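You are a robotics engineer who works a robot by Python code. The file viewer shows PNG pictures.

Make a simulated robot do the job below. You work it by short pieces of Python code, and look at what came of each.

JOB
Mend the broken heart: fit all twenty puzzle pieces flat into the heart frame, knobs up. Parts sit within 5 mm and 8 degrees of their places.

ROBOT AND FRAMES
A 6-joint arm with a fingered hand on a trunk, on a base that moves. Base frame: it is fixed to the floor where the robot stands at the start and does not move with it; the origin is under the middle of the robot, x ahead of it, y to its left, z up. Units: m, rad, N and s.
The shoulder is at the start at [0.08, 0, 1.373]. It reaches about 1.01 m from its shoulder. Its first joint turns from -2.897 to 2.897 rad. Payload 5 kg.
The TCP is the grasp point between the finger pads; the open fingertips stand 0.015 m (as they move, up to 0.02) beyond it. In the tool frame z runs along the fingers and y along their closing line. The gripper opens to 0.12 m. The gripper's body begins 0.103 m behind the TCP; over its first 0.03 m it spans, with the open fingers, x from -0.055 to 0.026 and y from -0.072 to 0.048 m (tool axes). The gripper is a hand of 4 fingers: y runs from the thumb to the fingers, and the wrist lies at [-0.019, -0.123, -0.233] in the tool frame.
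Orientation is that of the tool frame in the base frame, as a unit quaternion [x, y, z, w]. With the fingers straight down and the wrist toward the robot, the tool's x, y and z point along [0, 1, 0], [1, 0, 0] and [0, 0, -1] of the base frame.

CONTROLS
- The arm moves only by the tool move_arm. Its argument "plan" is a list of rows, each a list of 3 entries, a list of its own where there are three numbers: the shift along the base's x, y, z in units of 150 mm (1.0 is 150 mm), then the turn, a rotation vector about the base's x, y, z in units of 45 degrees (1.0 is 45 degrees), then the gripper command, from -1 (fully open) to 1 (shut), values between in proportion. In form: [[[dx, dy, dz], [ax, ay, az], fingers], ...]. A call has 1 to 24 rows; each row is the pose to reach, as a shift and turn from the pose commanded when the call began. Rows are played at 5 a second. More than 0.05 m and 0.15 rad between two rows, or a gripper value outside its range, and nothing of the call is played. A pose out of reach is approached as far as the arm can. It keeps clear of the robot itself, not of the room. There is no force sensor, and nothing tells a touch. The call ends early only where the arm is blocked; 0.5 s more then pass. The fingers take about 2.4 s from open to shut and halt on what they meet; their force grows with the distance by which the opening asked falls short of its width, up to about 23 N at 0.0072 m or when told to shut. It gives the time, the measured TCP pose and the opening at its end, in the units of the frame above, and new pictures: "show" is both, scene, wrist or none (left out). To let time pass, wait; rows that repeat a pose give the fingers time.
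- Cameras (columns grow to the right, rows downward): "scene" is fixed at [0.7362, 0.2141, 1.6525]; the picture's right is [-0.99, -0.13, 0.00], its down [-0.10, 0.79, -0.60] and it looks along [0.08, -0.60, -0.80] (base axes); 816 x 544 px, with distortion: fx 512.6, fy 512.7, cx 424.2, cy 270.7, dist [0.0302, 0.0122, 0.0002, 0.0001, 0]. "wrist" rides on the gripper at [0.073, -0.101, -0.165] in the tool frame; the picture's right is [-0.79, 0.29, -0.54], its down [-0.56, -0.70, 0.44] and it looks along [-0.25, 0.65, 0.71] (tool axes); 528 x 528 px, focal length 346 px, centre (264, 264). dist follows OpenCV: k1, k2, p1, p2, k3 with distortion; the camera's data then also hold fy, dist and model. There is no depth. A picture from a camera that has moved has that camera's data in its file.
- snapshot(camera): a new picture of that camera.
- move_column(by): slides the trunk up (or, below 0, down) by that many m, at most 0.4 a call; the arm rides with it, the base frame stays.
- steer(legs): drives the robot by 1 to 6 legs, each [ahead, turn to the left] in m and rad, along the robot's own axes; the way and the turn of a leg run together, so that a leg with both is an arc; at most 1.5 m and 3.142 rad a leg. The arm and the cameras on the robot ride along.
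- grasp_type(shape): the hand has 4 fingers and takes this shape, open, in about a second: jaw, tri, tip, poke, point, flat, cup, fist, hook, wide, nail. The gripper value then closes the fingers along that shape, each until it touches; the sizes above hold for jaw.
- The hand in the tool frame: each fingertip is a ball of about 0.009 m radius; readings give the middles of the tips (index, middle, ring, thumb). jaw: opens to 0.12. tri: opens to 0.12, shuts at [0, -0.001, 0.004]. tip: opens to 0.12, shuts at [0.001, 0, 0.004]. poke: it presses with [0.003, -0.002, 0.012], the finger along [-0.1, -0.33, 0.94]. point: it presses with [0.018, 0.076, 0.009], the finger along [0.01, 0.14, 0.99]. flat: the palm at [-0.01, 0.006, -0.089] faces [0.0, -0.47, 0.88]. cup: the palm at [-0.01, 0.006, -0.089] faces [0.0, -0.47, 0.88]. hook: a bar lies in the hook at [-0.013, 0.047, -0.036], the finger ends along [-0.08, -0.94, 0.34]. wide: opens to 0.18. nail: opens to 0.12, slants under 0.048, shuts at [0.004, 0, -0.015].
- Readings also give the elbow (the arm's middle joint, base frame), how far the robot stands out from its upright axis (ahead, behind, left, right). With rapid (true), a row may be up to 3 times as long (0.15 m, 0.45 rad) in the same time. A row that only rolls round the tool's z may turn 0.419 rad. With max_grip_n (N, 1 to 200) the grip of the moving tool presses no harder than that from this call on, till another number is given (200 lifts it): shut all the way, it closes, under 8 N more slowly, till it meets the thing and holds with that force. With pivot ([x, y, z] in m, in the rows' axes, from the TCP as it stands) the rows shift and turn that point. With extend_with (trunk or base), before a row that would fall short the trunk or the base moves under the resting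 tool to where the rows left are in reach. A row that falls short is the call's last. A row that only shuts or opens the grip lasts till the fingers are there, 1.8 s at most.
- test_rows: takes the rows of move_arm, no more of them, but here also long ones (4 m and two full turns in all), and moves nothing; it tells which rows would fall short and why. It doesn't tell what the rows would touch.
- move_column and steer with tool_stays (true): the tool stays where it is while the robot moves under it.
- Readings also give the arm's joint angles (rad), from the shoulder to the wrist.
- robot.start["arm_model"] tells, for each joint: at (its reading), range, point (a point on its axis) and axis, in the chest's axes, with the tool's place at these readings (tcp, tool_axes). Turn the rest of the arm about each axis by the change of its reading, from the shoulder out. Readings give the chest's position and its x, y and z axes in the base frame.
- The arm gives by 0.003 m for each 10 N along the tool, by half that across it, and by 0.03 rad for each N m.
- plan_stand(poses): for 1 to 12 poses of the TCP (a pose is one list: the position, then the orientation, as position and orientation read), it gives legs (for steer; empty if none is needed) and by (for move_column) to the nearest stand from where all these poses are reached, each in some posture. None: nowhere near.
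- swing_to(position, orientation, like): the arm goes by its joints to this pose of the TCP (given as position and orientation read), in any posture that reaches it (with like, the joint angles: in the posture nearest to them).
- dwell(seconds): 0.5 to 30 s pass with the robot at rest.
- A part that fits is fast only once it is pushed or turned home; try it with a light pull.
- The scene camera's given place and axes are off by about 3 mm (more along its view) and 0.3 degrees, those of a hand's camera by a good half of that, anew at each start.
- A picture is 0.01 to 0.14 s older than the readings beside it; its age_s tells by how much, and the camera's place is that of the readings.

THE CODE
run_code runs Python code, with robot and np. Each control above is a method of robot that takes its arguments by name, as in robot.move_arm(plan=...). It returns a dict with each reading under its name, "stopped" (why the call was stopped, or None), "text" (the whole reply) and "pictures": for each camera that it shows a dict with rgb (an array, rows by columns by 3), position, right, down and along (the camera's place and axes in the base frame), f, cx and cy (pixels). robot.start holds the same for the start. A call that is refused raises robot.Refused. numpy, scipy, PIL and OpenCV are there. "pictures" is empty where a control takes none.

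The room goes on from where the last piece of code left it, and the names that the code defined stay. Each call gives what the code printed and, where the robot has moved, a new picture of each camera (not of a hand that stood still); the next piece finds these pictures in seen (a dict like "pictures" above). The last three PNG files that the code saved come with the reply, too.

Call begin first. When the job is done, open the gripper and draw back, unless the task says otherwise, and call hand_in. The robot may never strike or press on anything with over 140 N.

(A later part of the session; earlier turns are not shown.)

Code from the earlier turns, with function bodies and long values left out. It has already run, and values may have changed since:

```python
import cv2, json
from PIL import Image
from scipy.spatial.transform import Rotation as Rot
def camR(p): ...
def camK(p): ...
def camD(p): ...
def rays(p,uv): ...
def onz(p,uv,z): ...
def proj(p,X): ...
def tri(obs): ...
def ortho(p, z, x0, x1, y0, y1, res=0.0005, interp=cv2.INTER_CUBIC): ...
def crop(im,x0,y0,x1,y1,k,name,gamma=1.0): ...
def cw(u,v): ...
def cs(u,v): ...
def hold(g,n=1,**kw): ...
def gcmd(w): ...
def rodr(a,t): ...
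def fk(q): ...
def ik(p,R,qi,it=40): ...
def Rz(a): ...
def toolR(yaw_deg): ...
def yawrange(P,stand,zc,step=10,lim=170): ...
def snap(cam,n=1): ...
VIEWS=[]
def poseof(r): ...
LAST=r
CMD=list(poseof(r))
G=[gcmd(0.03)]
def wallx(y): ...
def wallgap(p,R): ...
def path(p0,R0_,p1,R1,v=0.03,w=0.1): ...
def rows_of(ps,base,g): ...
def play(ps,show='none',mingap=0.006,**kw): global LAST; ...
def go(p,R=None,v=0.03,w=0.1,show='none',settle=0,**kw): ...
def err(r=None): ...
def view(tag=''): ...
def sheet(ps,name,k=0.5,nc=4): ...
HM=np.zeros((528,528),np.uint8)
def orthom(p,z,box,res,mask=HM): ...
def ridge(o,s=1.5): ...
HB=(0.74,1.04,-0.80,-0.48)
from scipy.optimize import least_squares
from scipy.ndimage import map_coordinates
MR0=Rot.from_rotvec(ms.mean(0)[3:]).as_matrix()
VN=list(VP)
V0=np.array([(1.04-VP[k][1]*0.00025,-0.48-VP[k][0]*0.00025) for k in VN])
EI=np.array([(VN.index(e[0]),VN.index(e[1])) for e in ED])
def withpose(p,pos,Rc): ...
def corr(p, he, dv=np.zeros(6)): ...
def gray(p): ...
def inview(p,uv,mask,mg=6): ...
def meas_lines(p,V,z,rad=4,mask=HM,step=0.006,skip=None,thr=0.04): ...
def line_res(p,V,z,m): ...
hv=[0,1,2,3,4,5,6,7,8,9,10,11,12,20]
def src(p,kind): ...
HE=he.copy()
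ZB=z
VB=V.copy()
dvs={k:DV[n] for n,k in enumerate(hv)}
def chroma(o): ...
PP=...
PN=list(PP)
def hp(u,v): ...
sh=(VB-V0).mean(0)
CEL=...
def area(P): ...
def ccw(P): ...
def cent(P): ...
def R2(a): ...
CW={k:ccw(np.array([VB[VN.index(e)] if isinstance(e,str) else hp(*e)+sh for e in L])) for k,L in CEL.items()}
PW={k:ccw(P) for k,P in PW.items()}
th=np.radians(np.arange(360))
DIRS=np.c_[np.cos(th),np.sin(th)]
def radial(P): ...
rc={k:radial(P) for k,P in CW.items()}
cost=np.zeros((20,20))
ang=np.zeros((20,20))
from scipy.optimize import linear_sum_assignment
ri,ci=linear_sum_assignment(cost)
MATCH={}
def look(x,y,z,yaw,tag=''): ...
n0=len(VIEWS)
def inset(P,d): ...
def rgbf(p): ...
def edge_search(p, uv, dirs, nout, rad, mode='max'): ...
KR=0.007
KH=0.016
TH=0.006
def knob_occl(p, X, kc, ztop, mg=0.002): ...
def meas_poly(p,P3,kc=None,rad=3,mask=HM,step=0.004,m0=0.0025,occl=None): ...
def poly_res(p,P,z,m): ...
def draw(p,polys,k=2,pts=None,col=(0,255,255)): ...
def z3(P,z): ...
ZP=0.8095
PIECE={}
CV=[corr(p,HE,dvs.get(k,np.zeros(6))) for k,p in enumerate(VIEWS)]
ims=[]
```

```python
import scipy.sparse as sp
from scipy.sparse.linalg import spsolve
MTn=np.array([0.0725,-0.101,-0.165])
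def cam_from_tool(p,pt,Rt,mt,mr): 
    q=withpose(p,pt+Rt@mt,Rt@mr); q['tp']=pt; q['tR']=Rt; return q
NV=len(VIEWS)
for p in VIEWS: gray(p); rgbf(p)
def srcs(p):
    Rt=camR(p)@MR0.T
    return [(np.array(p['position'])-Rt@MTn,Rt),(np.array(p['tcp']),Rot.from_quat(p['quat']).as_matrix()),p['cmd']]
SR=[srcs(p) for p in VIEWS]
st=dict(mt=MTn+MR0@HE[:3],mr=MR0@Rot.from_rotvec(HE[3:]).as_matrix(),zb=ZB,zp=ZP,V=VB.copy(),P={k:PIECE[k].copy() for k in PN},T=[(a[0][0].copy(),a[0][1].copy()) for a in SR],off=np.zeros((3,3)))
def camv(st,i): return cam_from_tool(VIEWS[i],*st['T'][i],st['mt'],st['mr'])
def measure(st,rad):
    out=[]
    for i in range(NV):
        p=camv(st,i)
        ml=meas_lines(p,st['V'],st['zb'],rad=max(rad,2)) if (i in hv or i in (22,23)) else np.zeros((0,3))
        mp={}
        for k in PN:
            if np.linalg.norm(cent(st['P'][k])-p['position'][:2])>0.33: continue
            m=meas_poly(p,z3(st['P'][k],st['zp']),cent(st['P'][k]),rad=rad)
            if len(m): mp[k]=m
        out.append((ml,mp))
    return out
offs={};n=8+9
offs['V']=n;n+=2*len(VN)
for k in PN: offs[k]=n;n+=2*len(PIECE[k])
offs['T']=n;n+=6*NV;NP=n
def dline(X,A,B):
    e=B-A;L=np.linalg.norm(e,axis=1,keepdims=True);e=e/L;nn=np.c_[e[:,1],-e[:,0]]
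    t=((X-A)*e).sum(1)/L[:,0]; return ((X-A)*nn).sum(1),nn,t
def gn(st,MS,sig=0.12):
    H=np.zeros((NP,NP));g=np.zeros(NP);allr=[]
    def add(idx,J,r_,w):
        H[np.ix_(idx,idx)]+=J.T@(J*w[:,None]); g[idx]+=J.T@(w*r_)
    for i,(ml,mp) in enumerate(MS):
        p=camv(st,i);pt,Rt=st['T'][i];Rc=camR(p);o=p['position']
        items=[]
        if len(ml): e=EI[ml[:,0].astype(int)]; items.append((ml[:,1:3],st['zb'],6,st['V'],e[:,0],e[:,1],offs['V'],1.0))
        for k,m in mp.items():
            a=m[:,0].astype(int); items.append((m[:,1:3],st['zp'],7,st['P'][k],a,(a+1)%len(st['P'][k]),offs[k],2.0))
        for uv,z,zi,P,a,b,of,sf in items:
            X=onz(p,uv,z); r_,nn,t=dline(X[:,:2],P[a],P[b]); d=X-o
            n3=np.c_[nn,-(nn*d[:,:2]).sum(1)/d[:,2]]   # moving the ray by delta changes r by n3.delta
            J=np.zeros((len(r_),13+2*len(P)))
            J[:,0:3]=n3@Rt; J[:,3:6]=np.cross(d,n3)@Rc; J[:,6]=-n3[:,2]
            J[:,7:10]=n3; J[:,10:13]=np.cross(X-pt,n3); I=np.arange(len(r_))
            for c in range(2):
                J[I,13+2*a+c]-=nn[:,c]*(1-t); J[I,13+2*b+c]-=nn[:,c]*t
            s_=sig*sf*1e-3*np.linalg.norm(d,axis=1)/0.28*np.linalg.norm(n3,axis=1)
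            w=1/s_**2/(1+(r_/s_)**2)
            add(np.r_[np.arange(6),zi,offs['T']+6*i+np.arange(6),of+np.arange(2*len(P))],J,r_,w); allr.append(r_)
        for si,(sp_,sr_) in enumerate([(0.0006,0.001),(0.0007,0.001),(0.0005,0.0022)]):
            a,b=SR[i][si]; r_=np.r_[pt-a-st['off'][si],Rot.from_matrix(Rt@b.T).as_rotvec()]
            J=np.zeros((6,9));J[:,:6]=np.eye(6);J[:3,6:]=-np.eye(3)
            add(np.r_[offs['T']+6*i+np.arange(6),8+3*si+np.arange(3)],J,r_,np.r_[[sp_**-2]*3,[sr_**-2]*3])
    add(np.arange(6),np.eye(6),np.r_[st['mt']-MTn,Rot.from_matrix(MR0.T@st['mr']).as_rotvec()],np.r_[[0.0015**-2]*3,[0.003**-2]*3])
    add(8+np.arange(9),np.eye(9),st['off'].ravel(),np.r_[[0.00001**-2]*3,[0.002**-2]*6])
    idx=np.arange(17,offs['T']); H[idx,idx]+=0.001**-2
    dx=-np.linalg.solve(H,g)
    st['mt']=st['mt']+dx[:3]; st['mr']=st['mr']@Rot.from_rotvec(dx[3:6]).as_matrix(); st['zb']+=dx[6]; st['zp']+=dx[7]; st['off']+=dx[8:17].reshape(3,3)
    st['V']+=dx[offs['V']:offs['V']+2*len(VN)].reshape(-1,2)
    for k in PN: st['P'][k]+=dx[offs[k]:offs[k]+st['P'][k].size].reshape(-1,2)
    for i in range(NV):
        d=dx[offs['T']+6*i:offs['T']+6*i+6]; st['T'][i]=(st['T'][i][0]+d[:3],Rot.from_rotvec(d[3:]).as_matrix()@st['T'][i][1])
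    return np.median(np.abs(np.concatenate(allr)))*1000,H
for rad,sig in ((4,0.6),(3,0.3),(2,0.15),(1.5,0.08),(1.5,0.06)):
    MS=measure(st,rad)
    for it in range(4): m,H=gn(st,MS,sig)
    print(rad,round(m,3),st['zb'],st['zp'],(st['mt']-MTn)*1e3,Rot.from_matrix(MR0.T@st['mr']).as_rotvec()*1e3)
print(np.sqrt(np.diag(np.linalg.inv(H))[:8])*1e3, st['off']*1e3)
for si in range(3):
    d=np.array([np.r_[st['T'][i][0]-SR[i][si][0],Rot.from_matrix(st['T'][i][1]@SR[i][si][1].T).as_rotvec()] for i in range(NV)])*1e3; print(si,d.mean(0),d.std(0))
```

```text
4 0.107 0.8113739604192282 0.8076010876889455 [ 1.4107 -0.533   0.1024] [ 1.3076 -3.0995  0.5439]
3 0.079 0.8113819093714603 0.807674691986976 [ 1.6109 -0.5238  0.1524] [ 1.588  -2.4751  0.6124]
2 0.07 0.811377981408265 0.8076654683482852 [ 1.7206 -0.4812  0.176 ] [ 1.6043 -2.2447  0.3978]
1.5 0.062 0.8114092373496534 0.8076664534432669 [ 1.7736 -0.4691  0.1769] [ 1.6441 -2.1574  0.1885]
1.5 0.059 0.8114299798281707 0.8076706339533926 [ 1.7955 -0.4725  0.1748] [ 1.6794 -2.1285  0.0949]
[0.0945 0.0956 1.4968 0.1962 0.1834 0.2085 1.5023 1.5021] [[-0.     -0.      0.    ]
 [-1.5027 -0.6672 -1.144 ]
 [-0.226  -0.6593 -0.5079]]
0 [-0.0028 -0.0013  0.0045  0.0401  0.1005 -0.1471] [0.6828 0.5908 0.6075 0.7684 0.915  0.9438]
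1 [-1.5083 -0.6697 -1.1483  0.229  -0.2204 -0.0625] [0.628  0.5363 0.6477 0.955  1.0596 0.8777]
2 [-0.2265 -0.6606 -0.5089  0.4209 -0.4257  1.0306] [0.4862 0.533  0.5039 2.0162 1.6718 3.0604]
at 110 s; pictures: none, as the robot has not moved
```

```python
ZB=st['zb'];ZP=st['zp'];VB=st['V'].copy();MT=st['mt'].copy();MR=st['mr'].copy()
CV=[camv(st,i) for i in range(NV)]
sh=(VB-V0).mean(0)
LAB={}
for c,L in CEL.items():
    P=np.array([VB[VN.index(e)] if isinstance(e,str) else hp(*e)+sh for e in L]); L=list(L)
    if area(P)<0: P=P[::-1];L=L[::-1]
    CW[c]=P;LAB[c]=L
def inner(c,i):
    a,b=LAB[c][i],LAB[c][(i+1)%len(LAB[c])]
    return isinstance(a,str) and isinstance(b,str) and (a.islower() or b.islower())
TGT={};FITS={}
for k in PN:
    c,a=MATCH[k];P=st['P'][k];C=CW[c];n=len(P)
    cnt=np.zeros(n)
    for ml,mp in MS:
        if k in mp: cnt+=np.bincount(mp[k][:,0].astype(int),minlength=n)
    def res(x,allE=False):
        Q=(P-cent(P))@R2(x[2]).T+x[:2]; out=[]
        for i in range(n):
            if not allE and (not inner(c,i) or cnt[i]<4): continue
            j=(i+1)%n; X=np.array([Q[i]*.8+Q[j]*.2,Q[i]*.2+Q[j]*.8]); d=-dline(X,C[[i,i]],C[[j,j]])[0]*1000
            out.append(d if allE else (d-x[3])*min(1,np.linalg.norm(Q[i]-Q[j])/0.03))
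        return np.array(out) if allE else np.r_[np.concatenate(out),(x[3]-0.6)*0.05]
    so=least_squares(res,np.r_[cent(C),np.radians(a),0.7],x_scale=[1e-3,1e-3,1e-2,1]); FITS[k]=so.x
    print(k,c,round(np.degrees(so.x[2]),1),'gap',round(so.x[3],2),' '.join(('%s%.2f/%.2f'%('' if inner(c,i) else '*',*d)) for i,d in enumerate(res(so.x,True))))
```

```text
A0 19 144.7 gap 0.61 0.57/0.64 0.56/0.65 0.64/0.57 *-0.02/-0.17 *-0.06/-0.47 *-0.86/-1.99
A1 1 21.8 gap 0.44 0.47/0.40 0.43/0.44 *-0.11/-0.24 *-0.84/-0.77 *-1.00/-0.46 *-2.06/-2.12 0.32/0.55
A2 20 -26.1 gap 0.71 0.75/0.66 0.74/0.67 0.67/0.74 *2.07/0.65 *0.50/1.16 *1.71/1.31 *1.15/0.76
A3 15 39.6 gap 0.46 0.54/0.37 *1.01/0.73 *1.11/1.05 *1.45/2.24 0.43/0.49 0.36/0.55
A4 14 10.7 gap 0.68 0.65/0.67 0.65/0.61 0.75/0.68 0.62/0.69 0.65/0.68 0.69/0.72
B0 10 -129.8 gap 0.56 *-2.34/-2.20 0.62/0.56 0.47/0.46 0.60/0.61 0.50/0.57
B1 6 88.2 gap 0.75 *-2.43/-1.74 *-1.04/-0.99 *-0.94/-2.67 0.70/0.82 0.81/0.69 0.60/0.93 0.79/0.72
B2 4 -163.2 gap 0.65 0.59/0.77 0.60/0.64 0.65/0.51 0.69/0.82 0.56/0.63 0.70/0.56
B3 12 102.3 gap 0.66 0.73/0.72 0.72/0.51 *2.22/1.07 0.56/0.83 0.51/0.50 0.64/0.65
B4 16 -180.2 gap 0.65 0.69/0.61 *2.08/0.65 *0.13/0.03 *0.36/0.72 0.61/0.69 0.66/0.65 0.67/0.63
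C0 18 14.0 gap 0.59 0.57/0.60 0.56/2.07 0.61/0.56 0.57/0.60 *-0.47/-0.99 *-0.06/0.40
C1 5 -16.8 gap 0.7 0.59/0.66 0.63/0.66 0.89/0.83 0.62/0.55 0.89/0.13 0.81/0.74
C2 17 16.4 gap 0.66 0.59/0.63 0.73/0.77 0.67/0.69 0.50/0.44 0.52/0.76 0.74/0.80 0.68/0.70
C3 11 -132.3 gap 0.6 *-1.73/-0.43 *-0.91/-0.40 *-0.08/-0.42 *0.83/2.04 0.62/0.58 0.57/0.63
C4 2 155.6 gap 0.68 0.73/0.69 0.73/0.62 0.62/0.75 *0.38/0.34 *-0.19/-0.20 *-0.15/-0.52 0.65/0.70
D0 3 90.0 gap 0.37 *-2.07/-0.76 *-0.45/-0.46 *-1.10/-2.21 0.39/0.35 0.34/0.40 0.39/0.35
D1 9 -138.6 gap 0.61 0.63/0.70 0.37/0.27 0.57/0.57 0.68/0.67 0.62/0.55 0.56/0.57 0.64/0.58
D2 7 -29.4 gap 0.57 0.54/0.61 -0.46/-0.13 0.58/0.54 0.57/0.59 0.57/0.51
D3 13 -152.3 gap 0.5 0.48/0.53 *0.51/0.74 0.52/0.49 0.53/0.48
D4 8 144.2 gap 0.47 *-2.11/-1.80 0.38/0.60 0.11/0.14 0.57/0.44 0.51/0.41
at 110 s; pictures: none, as the robot has not moved
```

```python
def cyl_outline(p,c,z0,z1,r):
    t=np.linspace(0,2*np.pi,40,endpoint=False); ring=np.c_[np.cos(t),np.sin(t)]*r+c
    return z3(ring,z0),z3(ring,z1)
ims=[]
for vi,k in [(13,'A1'),(13,'B2'),(24,'B2'),(22,'D4'),(22,'C4'),(31,'B3'),(25,'D1'),(8,'C4')]:
    p=CV[vi];P=st['P'][k];c=cent(P)
    a,b=cyl_outline(p,c,ZP,ZP+KH,KR); K=5
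    im=draw(p,[z3(P,ZP),z3(P,ZP-TH),a,b],K)
    u=(proj(p,np.r_[c,ZP])[0]*K).astype(int); im=np.pad(im,((200,200),(200,200),(0,0)))
    ims.append(im[u[1]:u[1]+400,u[0]:u[0]+400])
sheet(ims,'a.png',1,4)
# knob silhouette fit
def meas_knob(p,c,zp,kr,kh,rad=2):
    t=np.linspace(0,2*np.pi,24,endpoint=False); N=np.c_[np.cos(t),np.sin(t),0*t]
    v=p['position'][:2]-c; dist=np.linalg.norm(v); v=v/dist; cs_=N[:,:2]@v
    out=[]
    for kind,z,sel in ((0,zp,cs_>0.35),(1,zp+kh,cs_<-0.35)):
        X=np.r_[c,z]+N[sel]*kr; D=np.c_[-N[sel,1],N[sel,0],0*t[sel]]
        uv=proj(p,X); d=proj(p,X+D*0.0005)-uv; nn=np.c_[-d[:,1],d[:,0]]; nn/=np.linalg.norm(nn,axis=1,keepdims=True); nn*=np.sign(((proj(p,X+N[sel]*0.001)-uv)*nn).sum(1))[:,None]
        ok=inview(p,uv,HM)
        if ok.all():
            m,ok,b=edge_search(p,uv,d,nn,rad); out+=[(kind,*u) for u in m[ok]]
    return np.array(out).reshape(-1,3)
KC={k:cent(st['P'][k]) for k in PN}; kr,kh=KR,KH
for rad in (3,2):
    obs=[(i,j,meas_knob(CV[i],KC[k],ZP,kr,kh,rad)) for i in range(NV) for j,k in enumerate(PN) if 0.03<np.linalg.norm(KC[k]-CV[i]['position'][:2])<0.25 and k in MS[i][1]]
    obs=[(i,j,m[:,0],rays(CV[i],m[:,1:])) for i,j,m in obs if len(m)]
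    def f(x):
        out=[]
        for i,j,kind,d in obs:
            o=CV[i]['position']; zz=ZP+kind*x[1]*1e-3; X=o[:2]+d[:,:2]*((zz-o[2])/d[:,2])[:,None]
            out.append(np.linalg.norm(X-x[2+2*j:4+2*j]*1e-3,axis=1)*1e3-x[0])
        return np.concatenate(out)
    so=least_squares(f,np.r_[kr*1e3,kh*1e3,np.array([KC[k] for k in PN]).ravel()*1e3],loss='cauchy',f_scale=0.2)
    kr,kh=so.x[:2]*1e-3; KC={k:so.x[2+2*j:4+2*j]*1e-3 for j,k in enumerate(PN)}
    print(kr,kh,np.median(np.abs(so.fun)))
for k in PN: print(k,np.round(KC[k],4),np.round((KC[k]-cent(st['P'][k]))*1e3,2))
```

```text
0.006115213224676309 0.015629849625132784 0.1579328780731215
0.00611549981017641 0.015596831096690208 0.1571066981707494
A0 [ 1.0281 -0.0383] [0.31 0.05]
A1 [ 1.0053 -0.1339] [-0.21 -0.07]
A2 [ 1.0026 -0.2258] [ 0.35 -0.01]
A3 [ 0.9992 -0.3178] [-0.01 -0.1 ]
A4 [ 1.0015 -0.4163] [ 0.32 -0.15]
B0 [ 0.9374 -0.0397] [-0.08 -0.05]
B1 [ 0.9343 -0.1315] [-0.17 -0.1 ]
B2 [ 0.9314 -0.2234] [ 0.03 -0.01]
B3 [ 0.9285 -0.3155] [ 0.03 -0.1 ]
B4 [ 0.9253 -0.4073] [-0.04 -0.07]
C0 [ 0.8615 -0.0316] [-0.16 -0.02]
C1 [ 0.8635 -0.1293] [-0.05 -0.11]
C2 [ 0.8603 -0.2211] [-0.18  0.03]
C3 [ 0.8575 -0.313 ] [0.06 0.04]
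C4 [ 0.8545 -0.405 ] [ 0.06 -0.02]
D0 [ 0.7917 -0.0235] [-0.01  0.13]
D1 [ 0.7926 -0.1269] [-0.25 -0.13]
D2 [ 0.7896 -0.2187] [ 0.4  -0.03]
D3 [ 0.7839 -0.3078] [ 0.13 -0.08]
D4 [ 0.7833 -0.4026] [-0.06  0.03]
at 110 s; pictures: a.png
```

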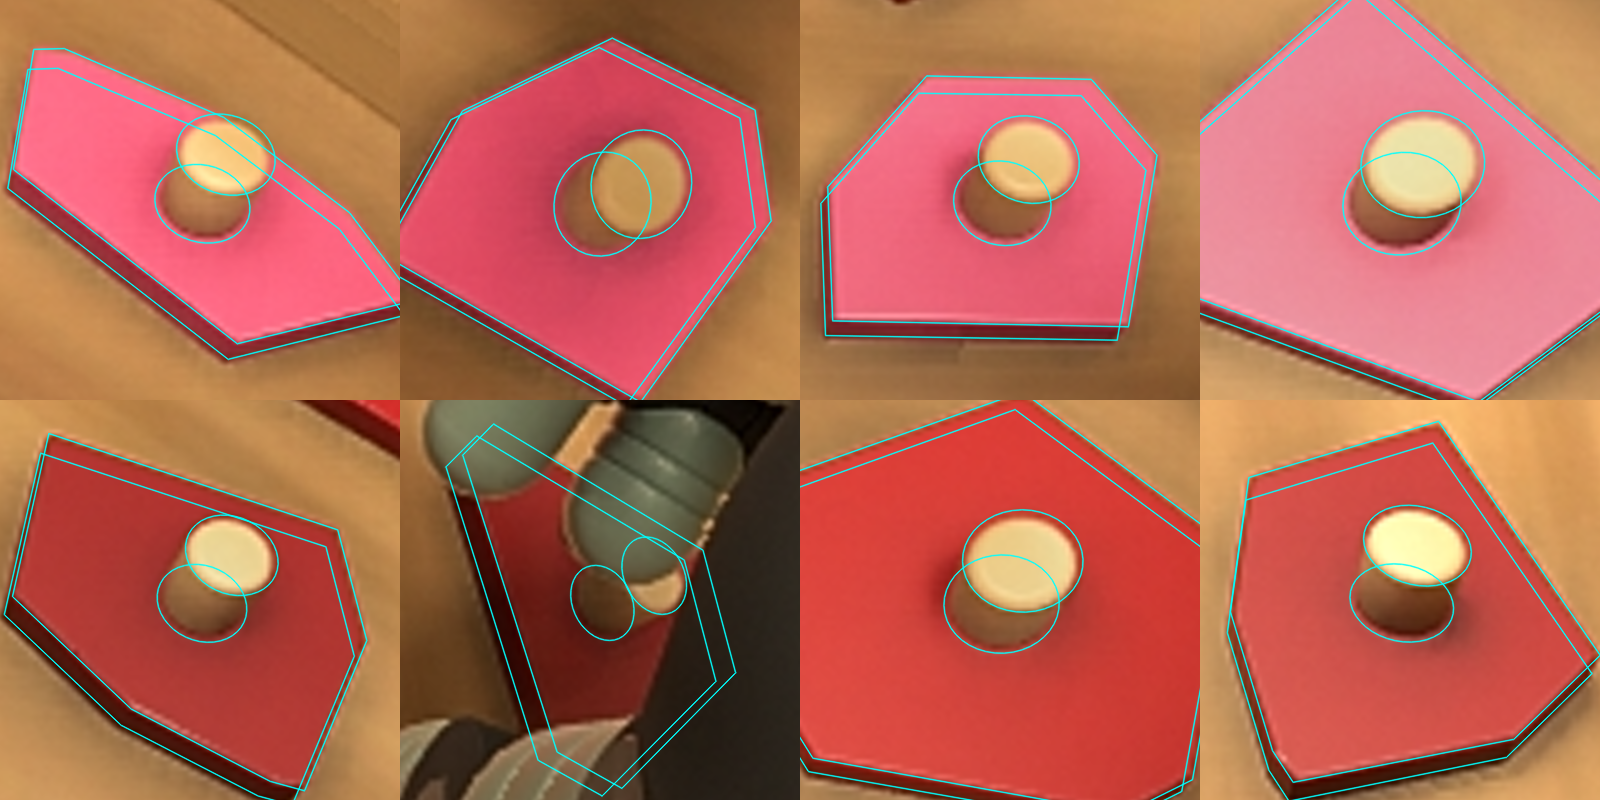

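```python
KR=0.0061;KH=0.016
SHAPE={};TP={};CUR={}
for k in PN:
    c,a=MATCH[k];P=st['P'][k];C=CW[c];n=len(P);cnt=np.zeros(n)
    for ml,mp in MS:
        if k in mp: cnt+=np.bincount(mp[k][:,0].astype(int),minlength=n)
    S=P-cent(P)
    def res(x):
        Q=S@R2(x[2]).T+x[:2]; out=[]
        for i in range(n):
            if not inner(c,i) or cnt[i]<4: continue
            j=(i+1)%n; X=np.array([Q[i]*.8+Q[j]*.2,Q[i]*.2+Q[j]*.8]); d=-dline(X,C[[i,i]],C[[j,j]])[0]*1000
            out.append((d-0.62)*min(1,np.linalg.norm(Q[i]-Q[j])/0.03))
        return np.concatenate(out)
    so=least_squares(res,FITS[k][:3],x_scale=[1e-3,1e-3,1e-2],loss='soft_l1',f_scale=0.1)
    SHAPE[k]=S;TP[k]=so.x;CUR[k]=np.r_[cent(P),0.0]
    print(k,c,np.round(so.x[:2],4),round(np.degrees(so.x[2]),1),np.round(np.abs(so.fun).max(),2),cnt.astype(int), round(wallx(so.x[1])-so.x[0],3))
def poly(k,pose): return SHAPE[k]@R2(pose[2]).T+pose[:2]
def odraw(p,z,box,res,polys,col=(0,255,255)):
    o=ortho(p,z,*box,res=res).copy()
    for P in polys:
        uv=np.c_[(box[3]-P[:,1])/res,(box[1]-P[:,0])/res]; cv2.polylines(o,[np.round(uv*16).astype(np.int32)],True,col,1,cv2.LINE_AA,4)
    return o
polys=[poly(k,TP[k]) for k in PN]
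Image.fromarray(odraw(CV[0],ZB,HB,0.00025,polys,(0,0,255))).save('a.png')
Image.fromarray(odraw(CV[7],ZB,HB,0.00025,polys,(0,0,255))).save('b.png')
```

```text
A0 19 [ 0.9801 -0.6801] 144.7 0.03 [72 14 63 28 52 32] 0.069
A1 1 [ 0.985  -0.5475] 21.9 0.17 [74 45 51 28 44  9 36] 0.068
A2 20 [ 0.9592 -0.7177] -26.1 0.05 [ 70  28 115  32  51  54  24] 0.088
A3 15 [ 0.8809 -0.7208] 39.5 0.15 [ 60  54  57  35 117  38] 0.167
A4 14 [ 0.8902 -0.6683] 10.7 0.13 [ 54  20  72  30  52 125] 0.159
B0 10 [ 0.8305 -0.5874] -129.8 0.13 [104  87  53  61  57] 0.222
B1 6 [ 0.908  -0.5195] 88.4 0.2 [24 61 58 70 50 42 85] 0.146
B2 4 [ 0.9492 -0.553 ] -163.2 0.16 [58 36 67 61 36 78] 0.104
B3 12 [ 0.8354 -0.6425] 102.4 0.29 [ 72 114  26  82  27 103] 0.215
B4 16 [ 0.9188 -0.7226] -180.2 0.07 [126  16  49   0 111  37  62] 0.129
C0 18 [ 0.9668 -0.6464] 14.0 0.05 [45  0 46 82  0 47] 0.083
C1 5 [ 0.9319 -0.6001] -16.8 0.23 [ 47  83  29  72   0 135] 0.12
C2 17 [ 0.9284 -0.6538] 16.4 0.09 [ 91  28  71  32  24  20 115] 0.121
C3 11 [ 0.7949 -0.623 ] -132.3 0.03 [ 67  13  20 143 103  56] 0.256
C4 2 [ 0.9745 -0.5981] 155.8 0.16 [ 45 108  53  49  23   5  76] 0.077
D0 3 [ 0.9495 -0.5128] 90.1 0.11 [25 23 12 37 14 15] 0.105
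D1 9 [ 0.8797 -0.6124] -138.6 0.11 [ 7 13 46 66 62 14 21] 0.171
D2 7 [ 0.9034 -0.5679] -29.5 0.1 [26  0 53 72 30] 0.149
D3 13 [ 0.847  -0.6831] -152.3 0.12 [67 76 42 15] 0.202
D4 8 [ 0.8662 -0.5496] 144.5 0.3 [102  62   6  25  52] 0.187
at 110 s; pictures: a.png, b.png
```

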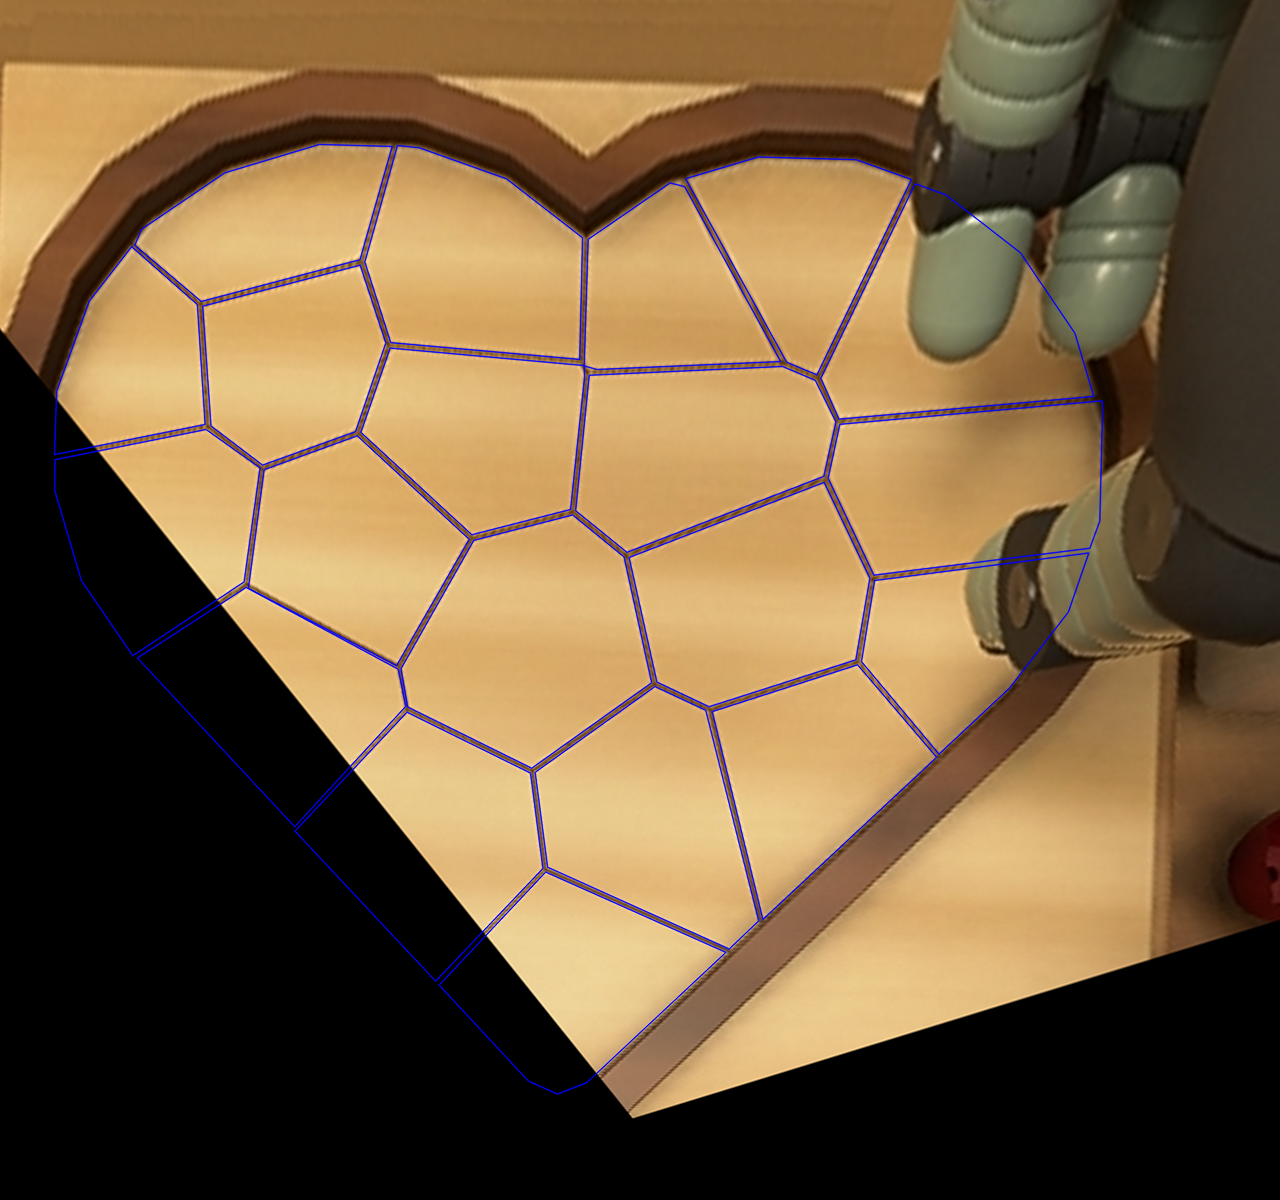

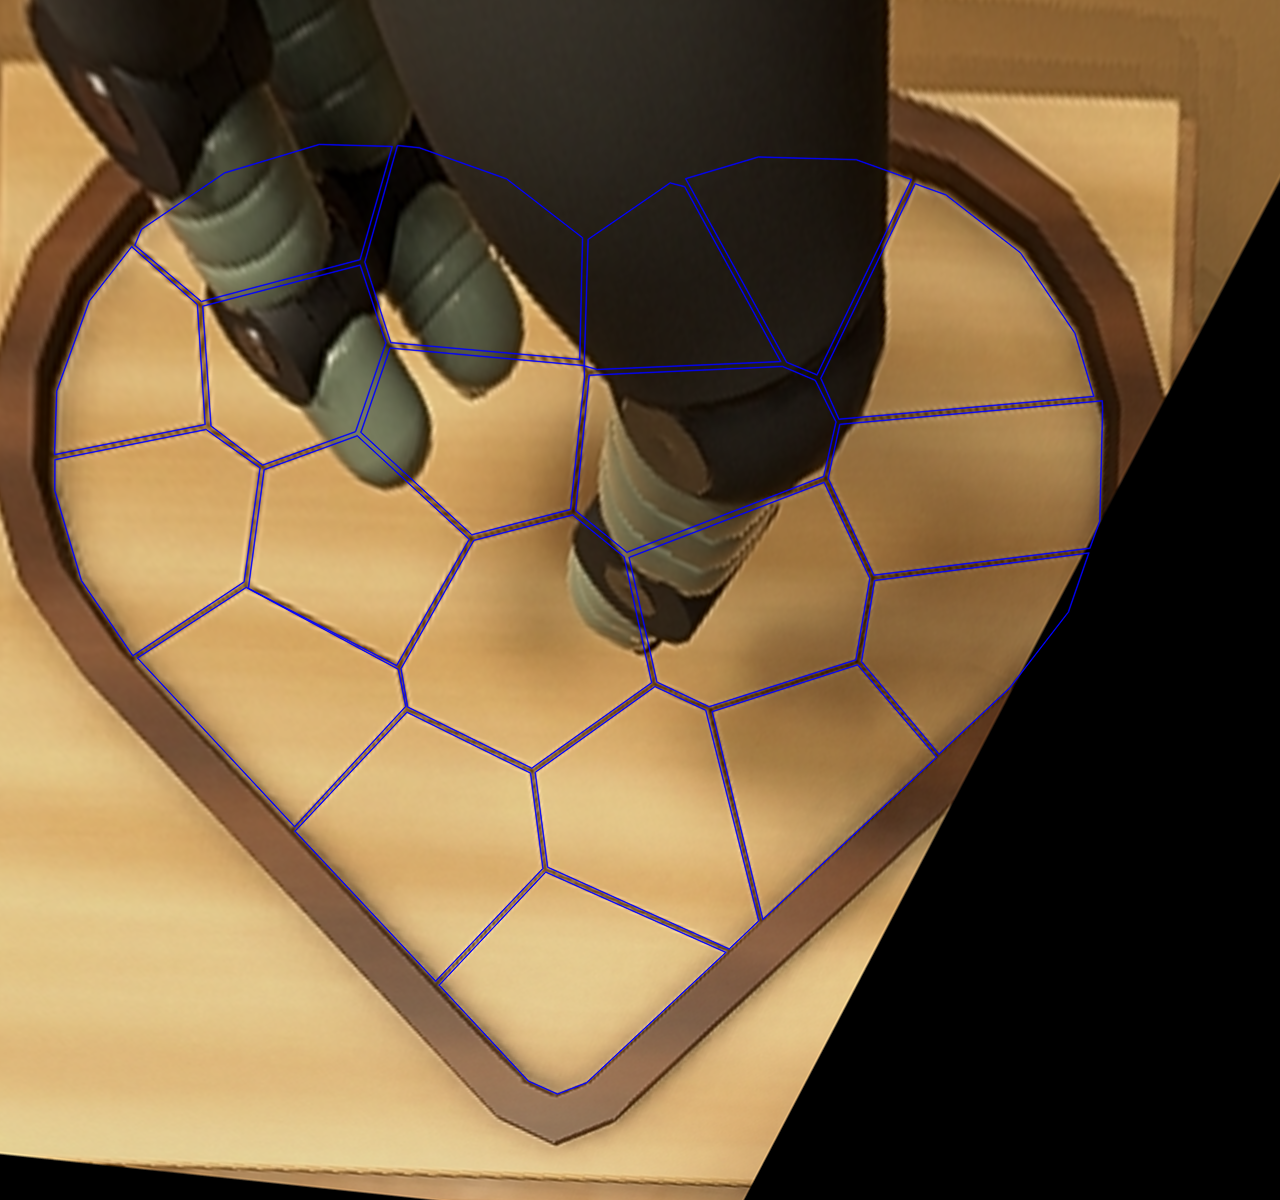

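```python
FR=ccw(np.array([hp(*u) for u in [(585,236),(508,178),(415,146),(320,143),(223,171),(142,228),(88,298),(55,390),(53,490),(80,582),(135,662),(528,1082),(557,1097),(587,1084),(1012,690),(1070,612),(1102,522),(1105,420),(1077,330),(1022,250),(947,193),(857,157),(760,155),(672,181)]]))
FH=0.007
def meas_frame(p,FR,FH,rad=2,mask=HM,skip=None):
    n=len(FR);out=[]
    for i in range(n):
        a,b=FR[i],FR[(i+1)%n];L=np.linalg.norm(b-a);e=(b-a)/L;N=np.array([e[1],-e[0],0])
        ts=np.linspace(0.003/L,1-0.003/L,int(L/0.005)+1); X=z3(a+np.outer(ts,b-a),ZB); Xt=X+[0,0,FH]
        if (((X-p['position'])@camR(p))[:,2]<0.05).any(): continue
        uv=proj(p,X);d=proj(p,X+np.r_[e,0]*0.0015)-uv; nn=np.c_[-d[:,1],d[:,0]]; nn/=np.linalg.norm(nn,axis=1,keepdims=True); nn*=np.sign(((proj(p,X+N*0.001)-uv)*nn).sum(1))[:,None]
        ut=proj(p,Xt); w=((ut-uv)*nn).sum(1)
        for kind,u,sel,XX in ((0,uv,w>2.5,X),(1,ut,w<0,Xt)):
            sel=sel&inview(p,u,mask)
            if skip is not None: sel&=~skip(p,XX)
            if sel.any():
                m,ok,_=edge_search(p,u[sel],d[sel],nn[sel],rad); out+=[(i,*q,kind) for q in m[ok]]
    return np.array(out).reshape(-1,4)
for rad in (3,1.5):
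    ob=[(CV[i],meas_frame(CV[i],FR,FH,rad)) for i in hv]; ob=[(p['position'],rays(p,m[:,1:3]),m[:,0].astype(int),m[:,3]) for p,m in ob if len(m)]
    def f(x):
        P=FR+x[1:].reshape(-1,2)*1e-3;out=[]
        for o,d,i,kind in ob:
            zz=ZB+kind*x[0]*1e-3; X=o[:2]+d[:,:2]*((zz-o[2])/d[:,2])[:,None]; out.append(dline(X,P[i],P[(i+1)%len(P)])[0]*1e3)
        return np.r_[np.concatenate(out),x[1:]*0.05]
    so=least_squares(f,np.r_[FH*1e3,np.zeros(FR.size)],loss='cauchy',f_scale=0.15); FH=so.x[0]*1e-3; FR=FR+so.x[1:].reshape(-1,2)*1e-3
    print(FH,np.median(np.abs(so.fun)),np.bincount(np.concatenate([o[2] for o in ob])),[int(sum((o[3]==k).sum() for o in ob)) for k in (0,1)])
def sdist(X,P):
    # signed distance to polygon, + outside
    Q=np.roll(P,-1,0);e=Q-P;t=np.clip(((X[:,None]-P)*e).sum(2)/(e*e).sum(1),0,1)
    d=np.linalg.norm(X[:,None]-P-t[...,None]*e,axis=2).min(1)
    c=((P[:,1]>X[:,None,1])!=(Q[:,1]>X[:,None,1]))&(X[:,None,0]<e[:,0]*(X[:,None,1]-P[:,1])/(e[:,1]+1e-15)+P[:,0])
    return np.where(c.sum(1)%2==1,-d,d)
for k in PN:
    c=MATCH[k][0];Q=poly(k,TP[k]);n=len(Q)
    print(k,c,[np.round(-sdist(np.array([Q[i]*.8+Q[(i+1)%n]*.2,Q[i]*.2+Q[(i+1)%n]*.8]),FR)*1e3,2).tolist() for i in range(n) if not inner(c,i)])
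```

```text
0.005770064574169299 0.09383265179063274 [ 47  39  35  36  32  35  32  30  18  29 164   4   8  93  13  24  28  23  28  34  31  39  35  41] [600, 298]
0.005879613165710508 0.095036097920003 [ 47  39  30  29  31  35  32  22  15  34 163   4   8  93  13  21  25  23  28  33  31  39  25  32] [558, 294]
A0 19 [[0.03, 0.03], [0.0, -0.0], [0.08, 0.26]]
A1 1 [[0.52, 0.56], [0.53, 0.71], [0.38, 0.5], [-0.01, 0.67]]
A2 20 [[0.62, 0.86], [0.96, 0.98], [0.82, 0.81], [0.74, 0.72]]
A3 15 [[0.73, 0.74], [0.49, 0.33], [0.22, 0.43]]
A4 14 []
B0 10 [[0.76, 0.84]]
B1 6 [[0.62, 0.81], [0.61, 0.66], [0.34, 0.62]]
B2 4 []
B3 12 [[0.93, 0.99]]
B4 16 [[0.66, 0.68], [0.4, 0.55], [-0.81, -1.1]]
C0 18 [[1.81, 0.68], [0.5, 0.68]]
C1 5 []
C2 17 []
C3 11 [[0.83, 0.8], [0.63, 0.73], [0.74, 0.7], [0.81, 0.85]]
C4 2 [[0.52, 0.5], [0.43, 0.46], [0.56, 0.32]]
D0 3 [[0.48, 0.45], [0.32, 0.25], [0.24, 0.36]]
D1 9 []
D2 7 []
D3 13 [[0.56, 0.54]]
D4 8 [[1.45, 1.44]]
at 110 s; pictures: none, as the robot has not moved
```

```python
FH=0.006
iC=int(np.argmin(np.linalg.norm(FR-VB[VN.index('C')],axis=1))); F_=np.roll(FR,-iC,0)
def symfit(x):
    u=np.array([np.cos(x[0]),np.sin(x[0])]);nrm=np.array([-u[1],u[0]]);c=np.array([0.9,x[1]])
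    Mi=F_-2*np.outer((F_-c)@nrm,nrm); return Mi[(-np.arange(24))%24]
so=least_squares(lambda x:sdist((symfit(x)+np.roll(symfit(x),1,0))/2,F_)*1e3,[0,-0.623],x_scale=[1e-2,1e-3])
print(np.degrees(so.x[0]),np.round(so.fun,2)); print(np.round(np.linalg.norm(symfit(so.x)-F_,axis=1)*1e3,1))
FRS=(symfit(so.x)+F_)/2
def clip(P,a,b,d):
    e=(b-a)/np.linalg.norm(b-a);n=np.array([e[1],-e[0]]);s_=(P-a)@n+d;out=[]
    for i in range(len(P)):
        j=(i+1)%len(P)
        if s_[i]<=0: out.append(P[i])
        if s_[i]*s_[j]<0: out.append(P[i]+(P[j]-P[i])*s_[i]/(s_[i]-s_[j]))
    return np.array(out)
def cellpoly(c,d):
    C=CW[c];P=cent(C)+np.array([[-1,-1],[1,-1],[1,1],[-1,1]])*0.1
    for i in range(len(C)):
        if inner(c,i): P=clip(P,C[i],C[(i+1)%len(C)],d)
    for i in range(24):
        a,b=FRS[i],FRS[(i+1)%24]; X=a+np.outer(np.linspace(0.02,0.98,30),b-a)
        if (np.abs(sdist(X,C))<0.004).any() and (i not in (0,23) or c in (2,18)) and dline(cent(C)[None],a[None],b[None])[0][0]<-0.008:
            if c==2 and (a[1]+b[1])/2<FRS[0,1] or c==18 and (a[1]+b[1])/2>FRS[0,1]: continue
            P=clip(P,a,b,d)
    return P
OLD={k:poly(k,TP[k]) for k in PN}; OLDTP={k:TP[k].copy() for k in PN}
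TGP={}
for k in PN:
    P=cellpoly(MATCH[k][0],0.0006); TGP[k]=P
    c=cent(P); SHAPE[k]=P-c; a=OLDTP[k][2]
    CUR[k]=np.r_[cent(st['P'][k])+R2(-a)@(c-OLDTP[k][:2]),-a]; TP[k]=np.r_[c,0.0]
def fit_piece(views,k,pose,z,rads=(2,1.5),mask=HM,verbose=False):
    pose=np.array(pose,float)
    for rad in rads:
        ob=[]
        for p in views:
            m=meas_poly(p,z3(poly(k,pose),z),pose[:2],rad=rad,mask=mask if p['rgb'].shape[0]==528 else None)
            if len(m): ob.append((m[:,0].astype(int),onz(p,m[:,1:3],z)[:,:2]))
        if not ob: return None
        E=np.concatenate([o[0] for o in ob]);X=np.vstack([o[1] for o in ob])
        def f(x):
            P=poly(k,pose+x*[1e-3,1e-3,0.03]); return np.r_[dline(X,P[E],P[(E+1)%len(P)])[0]*1e3,x*0.03]
        so=least_squares(f,np.zeros(3),loss='cauchy',f_scale=0.1*rad); pose=pose+so.x*[1e-3,1e-3,0.03]
    r_=so.fun[:-3]
    return pose,dict(n=len(E),med=np.median(np.abs(r_)),edges={int(e):(int((E==e).sum()),round(float(np.median(r_[E==e])),2)) for e in np.unique(E)})
for k in PN:
    vs=[CV[i] for i in range(NV) if k in MS[i][1]]
    CUR[k],info=fit_piece(vs,k,CUR[k],ZP)
    print(k,len(SHAPE[k]),np.round(CUR[k][:2],4),round(np.degrees(CUR[k][2]),1),np.round((KC[k]-CUR[k][:2])*1e3,2),round(info['med'],2),[v[1] for v in info['edges'].values()])
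Image.fromarray(odraw(CV[6],ZB,HB,0.00025,list(TGP.values())+[FRS],(0,0,255))).save('a.png')
```

```text
-1.8832537380676044 [-0.04  0.04  0.03 -0.07  0.02  0.09  0.11 -0.02 -0.19 -0.11  0.23  0.02 -0.06  0.06 -0.02 -0.23  0.11  0.18  0.02 -0.11 -0.09 -0.02  0.06 -0.03]
[0.1 0.2 0.4 0.1 0.4 0.3 0.1 0.5 1.  1.5 0.3 0.4 0.1 0.4 0.3 1.5 1.  0.5 0.1 0.3 0.4 0.1 0.4 0.2]
A0 6 [ 1.0278 -0.0385] -144.4 [0.28 0.17] 0.19 [0.09, 0.38, 0.28, 0.16, 0.23, 0.08]
A1 7 [ 1.0055 -0.1339] -21.9 [-0.24 -0.06] 0.13 [0.11, 0.06, 0.1, 0.06, 0.04, 0.08, 0.23]
A2 7 [ 1.0023 -0.2259] 26.1 [0.36 0.02] 0.11 [-0.09, -0.08, -0.09, 0.0, -0.16, -0.04, -0.0]
A3 6 [ 0.9993 -0.3176] -39.7 [-0.07 -0.16] 0.14 [0.08, 0.11, 0.13, -0.05, 0.23, 0.02]
A4 6 [ 1.0012 -0.4161] -10.7 [ 0.36 -0.17] 0.1 [-0.07, -0.07, -0.16, -0.06, -0.03, -0.06]
B0 5 [ 0.9375 -0.0396] 129.8 [-0.09 -0.08] 0.1 [0.03, -0.01, -0.18, 0.05, -0.04]
B1 7 [ 0.9345 -0.1314] -88.3 [-0.19 -0.15] 0.15 [-0.13, 0.04, 0.08, -0.06, 0.14, 0.08, 0.07]
B2 6 [ 0.9313 -0.2234] 163.2 [ 0.01 -0.03] 0.13 [-0.05, -0.02, 0.05, -0.12, 0.0, -0.0]
B3 6 [ 0.9284 -0.3154] -102.5 [ 0.08 -0.08] 0.14 [-0.06, 0.0, -0.37, -0.15, 0.01, -0.03]
B4 7 [ 0.9254 -0.4074] 180.2 [-0.07  0.04] 0.08 [-0.06, -0.01, 0.01, -0.05, -0.12, 0.04, 0.12]
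C0 6 [ 0.8617 -0.0315] -13.9 [-0.21 -0.04] 0.07 [0.02, 0.02, 0.02, 0.0]
C1 6 [ 0.8635 -0.1292] 16.8 [ 0.01 -0.05] 0.13 [0.02, -0.07, -0.33, -0.03, -0.12]
C2 7 [ 0.8605 -0.2211] -16.4 [-0.17 -0.  ] 0.12 [0.02, -0.16, -0.1, 0.13, 0.04, -0.13, -0.06]
C3 6 [ 0.8573 -0.3131] 132.4 [0.14 0.06] 0.15 [-0.09, -0.23, -0.16, 0.01, 0.03, -0.09]
C4 7 [ 0.8544 -0.405 ] -155.9 [ 0.06 -0.06] 0.1 [-0.03, -0.03, 0.02, -0.16, 0.03, 0.04, 0.07]
D0 6 [ 0.7918 -0.0235] -90.3 [-0.05  0.08] 0.09 [0.04, 0.22, 0.28, -0.03, 0.13, 0.09]
D1 7 [ 0.7928 -0.1267] 138.6 [-0.22 -0.13] 0.11 [-0.14, 0.12, 0.0, -0.02, 0.02, -0.04, -0.03]
D2 5 [ 0.7896 -0.2187] 29.4 [-0.01 -0.04] 0.06 [0.04, 0.06, -0.01, 0.07]
D3 4 [ 0.7838 -0.3077] 152.2 [ 0.11 -0.07] 0.08 [0.09, 0.02, 0.06, 0.03]
D4 6 [ 0.7829 -0.4026] -144.5 [0.38 0.03] 0.17 [0.02, -0.5, -0.91, -0.02, -0.03]
at 110 s; pictures: a.png
```

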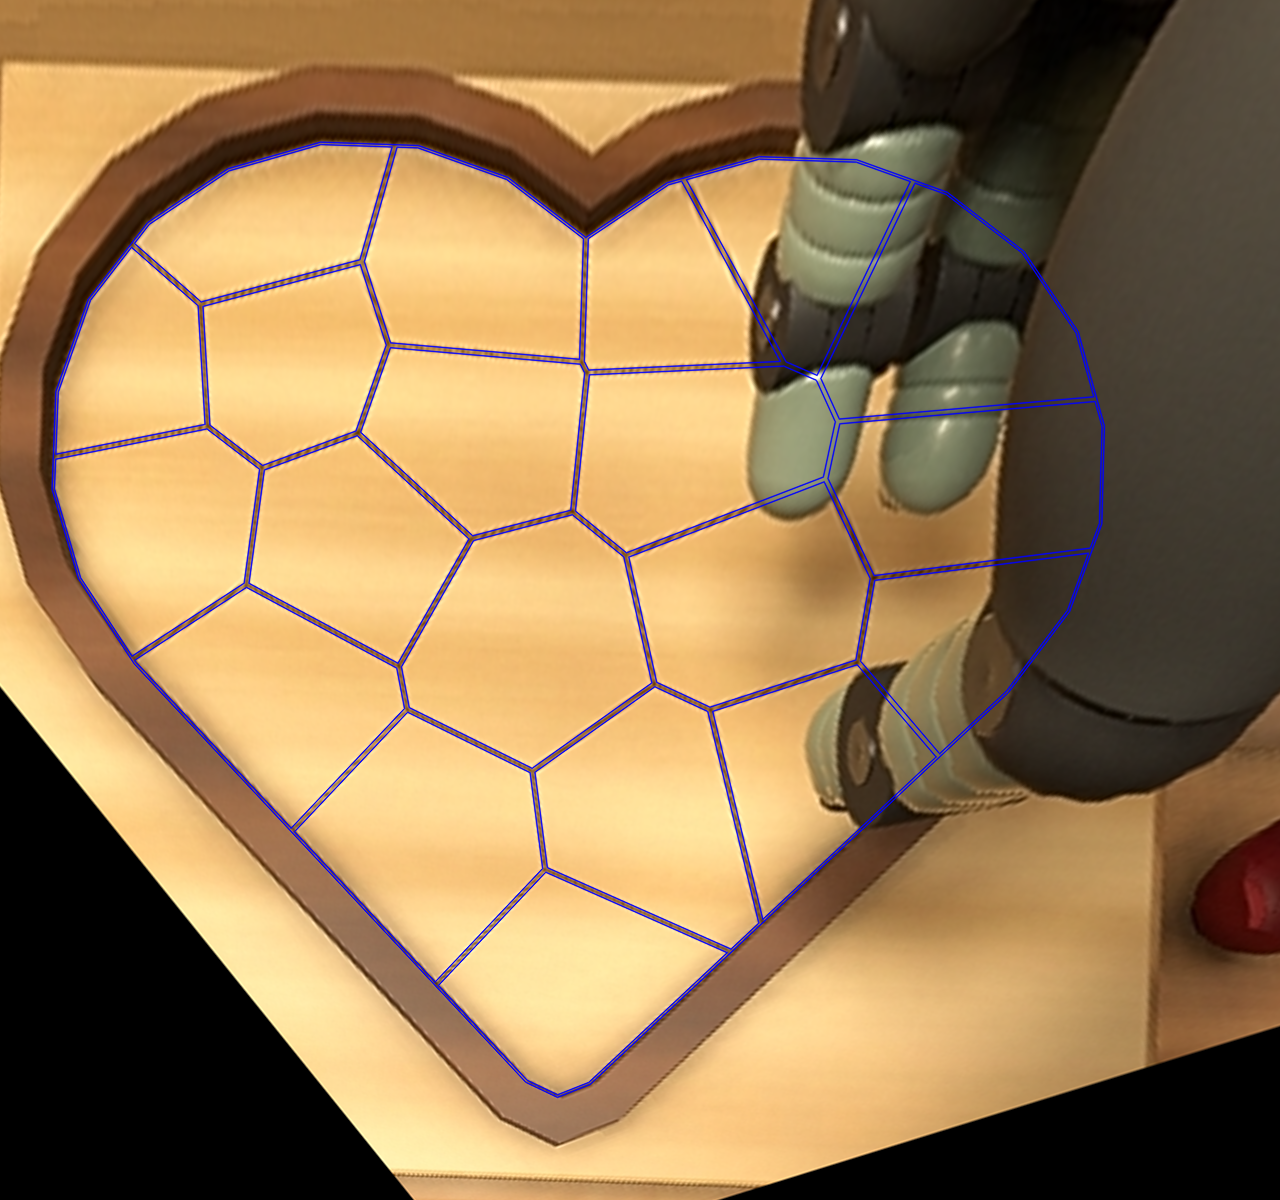

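```python
OFFC=np.array([-0.0002,-0.0007,-0.0005])   # true tool minus commanded
def grip(w,n=1,**kw):
    global LAST
    G[0]=float(np.clip(gcmd(w),-1,1)); LAST=robot.move_arm(plan=[[[0,0,0],[0,0,0],G[0]]]*n,**kw); return LAST
def shot(n=1):
    p=snap('wrist',n)
    Rt=camR(p)@MR0.T; a=np.array(p['position'])-Rt@MTn
    b=np.array(LAST['position'])+st['off'][1]; Rb=Rot.from_quat(LAST['orientation']).as_matrix()
    pt=(a+b+1.5*(CMD[0]+OFFC))/3.5; Rm=Rot.from_matrix([Rt,Rb,CMD[1]]).mean([1,1,0.2]).as_matrix()
    q=cam_from_tool(p,pt,Rm,MT,MR); q['tips']=np.array(LAST['fingertips']); q['cmd']=(CMD[0].copy(),CMD[1].copy()); q['w']=LAST['width']
    return q
def zoom(p,polys=(),pts=None,c=(255,335),h=110,k=4,tips=False,col=(0,255,255)):
    im=draw(p,polys,k,pts,col)
    if tips:
        for t in p['tips'][[0,1,3]]:
            X=p['tp']+p['tR']@t; u=(proj(p,X)[0]+0.5)*k-0.5; rr=0.009*p['f']/np.linalg.norm(X-p['position'])*k
            cv2.circle(im,tuple(np.round(u).astype(int).tolist()),int(round(rr)),(255,255,0),1,cv2.LINE_AA)
    return im[(c[1]-h)*k:(c[1]+h)*k,(c[0]-h)*k:(c[0]+h)*k]
KT=np.array([0.0,0.0024])  # knob axis in tool xy
def tcp_for(xy,z,R): return np.r_[xy,z]-R@np.r_[KT,0]-OFFC
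r=robot.move_column(by=0.035); LAST=r; print(r['position'],r['chest position']); CMD[0]=CMD[0]+[0,0,0.035]
grip(0.018,2)
k='D1';R=toolR(30)
go(tcp_for(CUR[k][:2],0.88,R),R,settle=2); print(err())
go(tcp_for(CUR[k][:2],ZP+0.035,R),R,v=0.02,settle=3); print(err(),LAST['fingertips'],LAST['width'])
p=shot(); a,b=cyl_outline(p,CUR[k][:2],ZP,ZP+KH,KR)
Image.fromarray(zoom(p,[z3(poly(k,CUR[k]),ZP),a,b],tips=True)).save('a.png')
```

```text
[0.8604, -0.1992, 0.9537] [0.3524, -0.3732, 1.406]
(array([ 0.5, -0.5,  0.5]), array([-0.1 ,  0.06, -0.16]))
(array([ 0.5, -1. , -0.9]), array([-0.04,  0.16, -0.16])) [[0.0119, 0.0183, 0.0043], [-0.0117, 0.0179, 0.0038], [-0.0334, -0.0087, -0.0655], [0.0002, -0.0191, 0.0039]] 0.0167
at 115 s; pictures: scene, wrist, a.png
```

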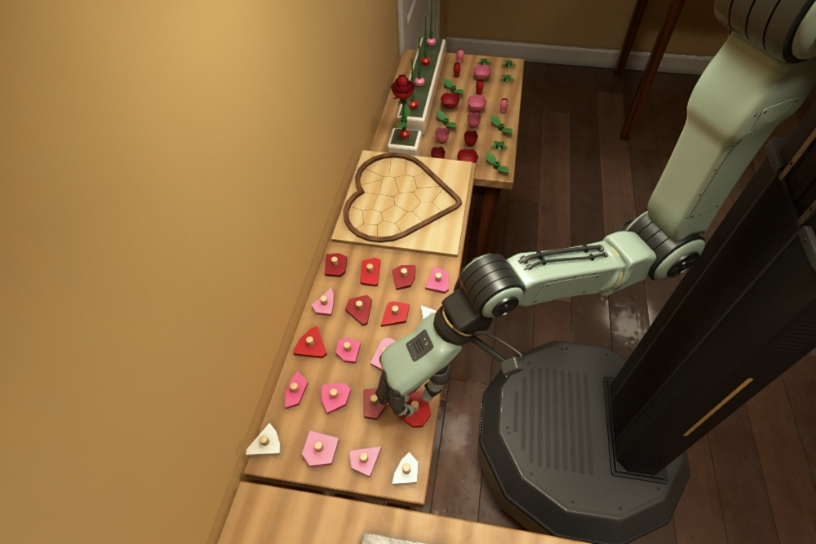

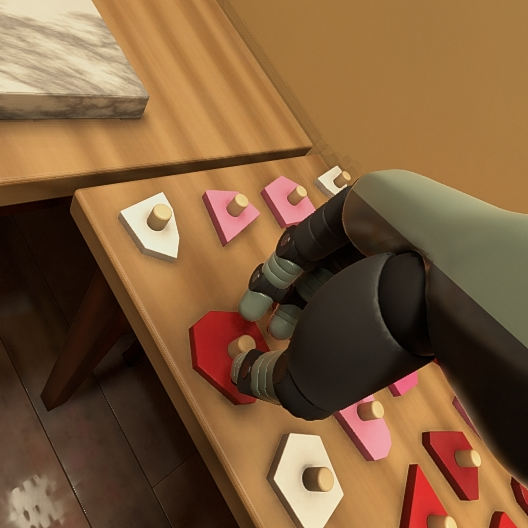

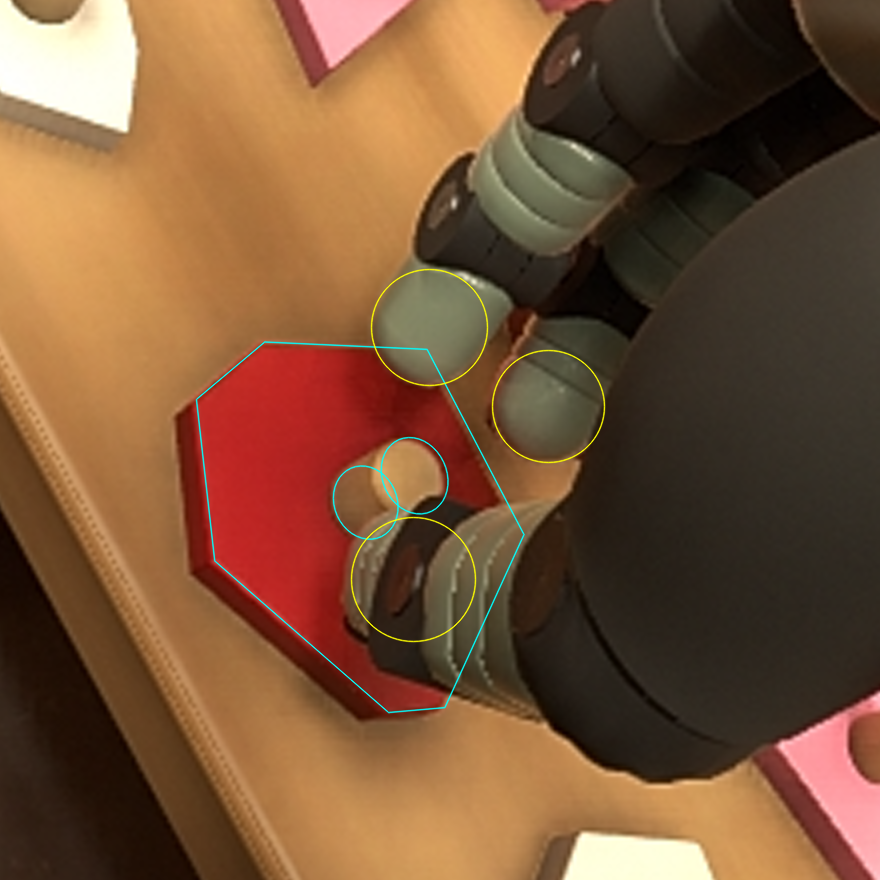

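```python
go(tcp_for(CUR[k][:2],ZP+0.0165,R),R,v=0.006,settle=3); print(err())
p1=shot()
r=grip(0.0,3,max_grip_n=6); print(r['text'])
p2=shot()
a,b=cyl_outline(p,CUR[k][:2],ZP,ZP+KH,KR)
sheet([zoom(q,[z3(poly(k,CUR[k]),ZP),a,b],tips=True,h=90) for q in (p1,p2)],'a.png',1,2)
```

```text
(array([0.9, 0.3, 1.3]), array([-0.04,  0.16, -0.26]))
clock: 118.0
position: [0.7917, -0.127, 0.8259]
orientation: [0.502, 0.865, -0.001, -0.001]
width: 0.0024
shape: tri
fingertips: [[0.0104, 0.0079, 0.0048], [-0.0109, 0.0113, 0.0051], [-0.0332, -0.0081, -0.072], [-0.0013, -0.011, 0.0034]]
joint angles: [-0.583, -0.152, 0.0, 2.016, -0.033, -1.218, 0.051]
elbow: [0.414, -0.3885, 0.9968]
joints allow a turn about the tool's z of: [1.571, -1.745]
trunk travel left (down, up): [-0.688, 0.152]
robot x, y, heading: [0.3509, -0.3768, -0.009]
stands out: [0.502, 0.296, 0.338, 0.338]
chest position: [0.3519, -0.3734, 1.406]
chest axes: [[0.9999, -0.0108, 0.0], [0.0108, 0.9999, 0.0], [0.0, 0.0, 1.0]]
at 118 s; pictures: scene, wrist, a.png
```

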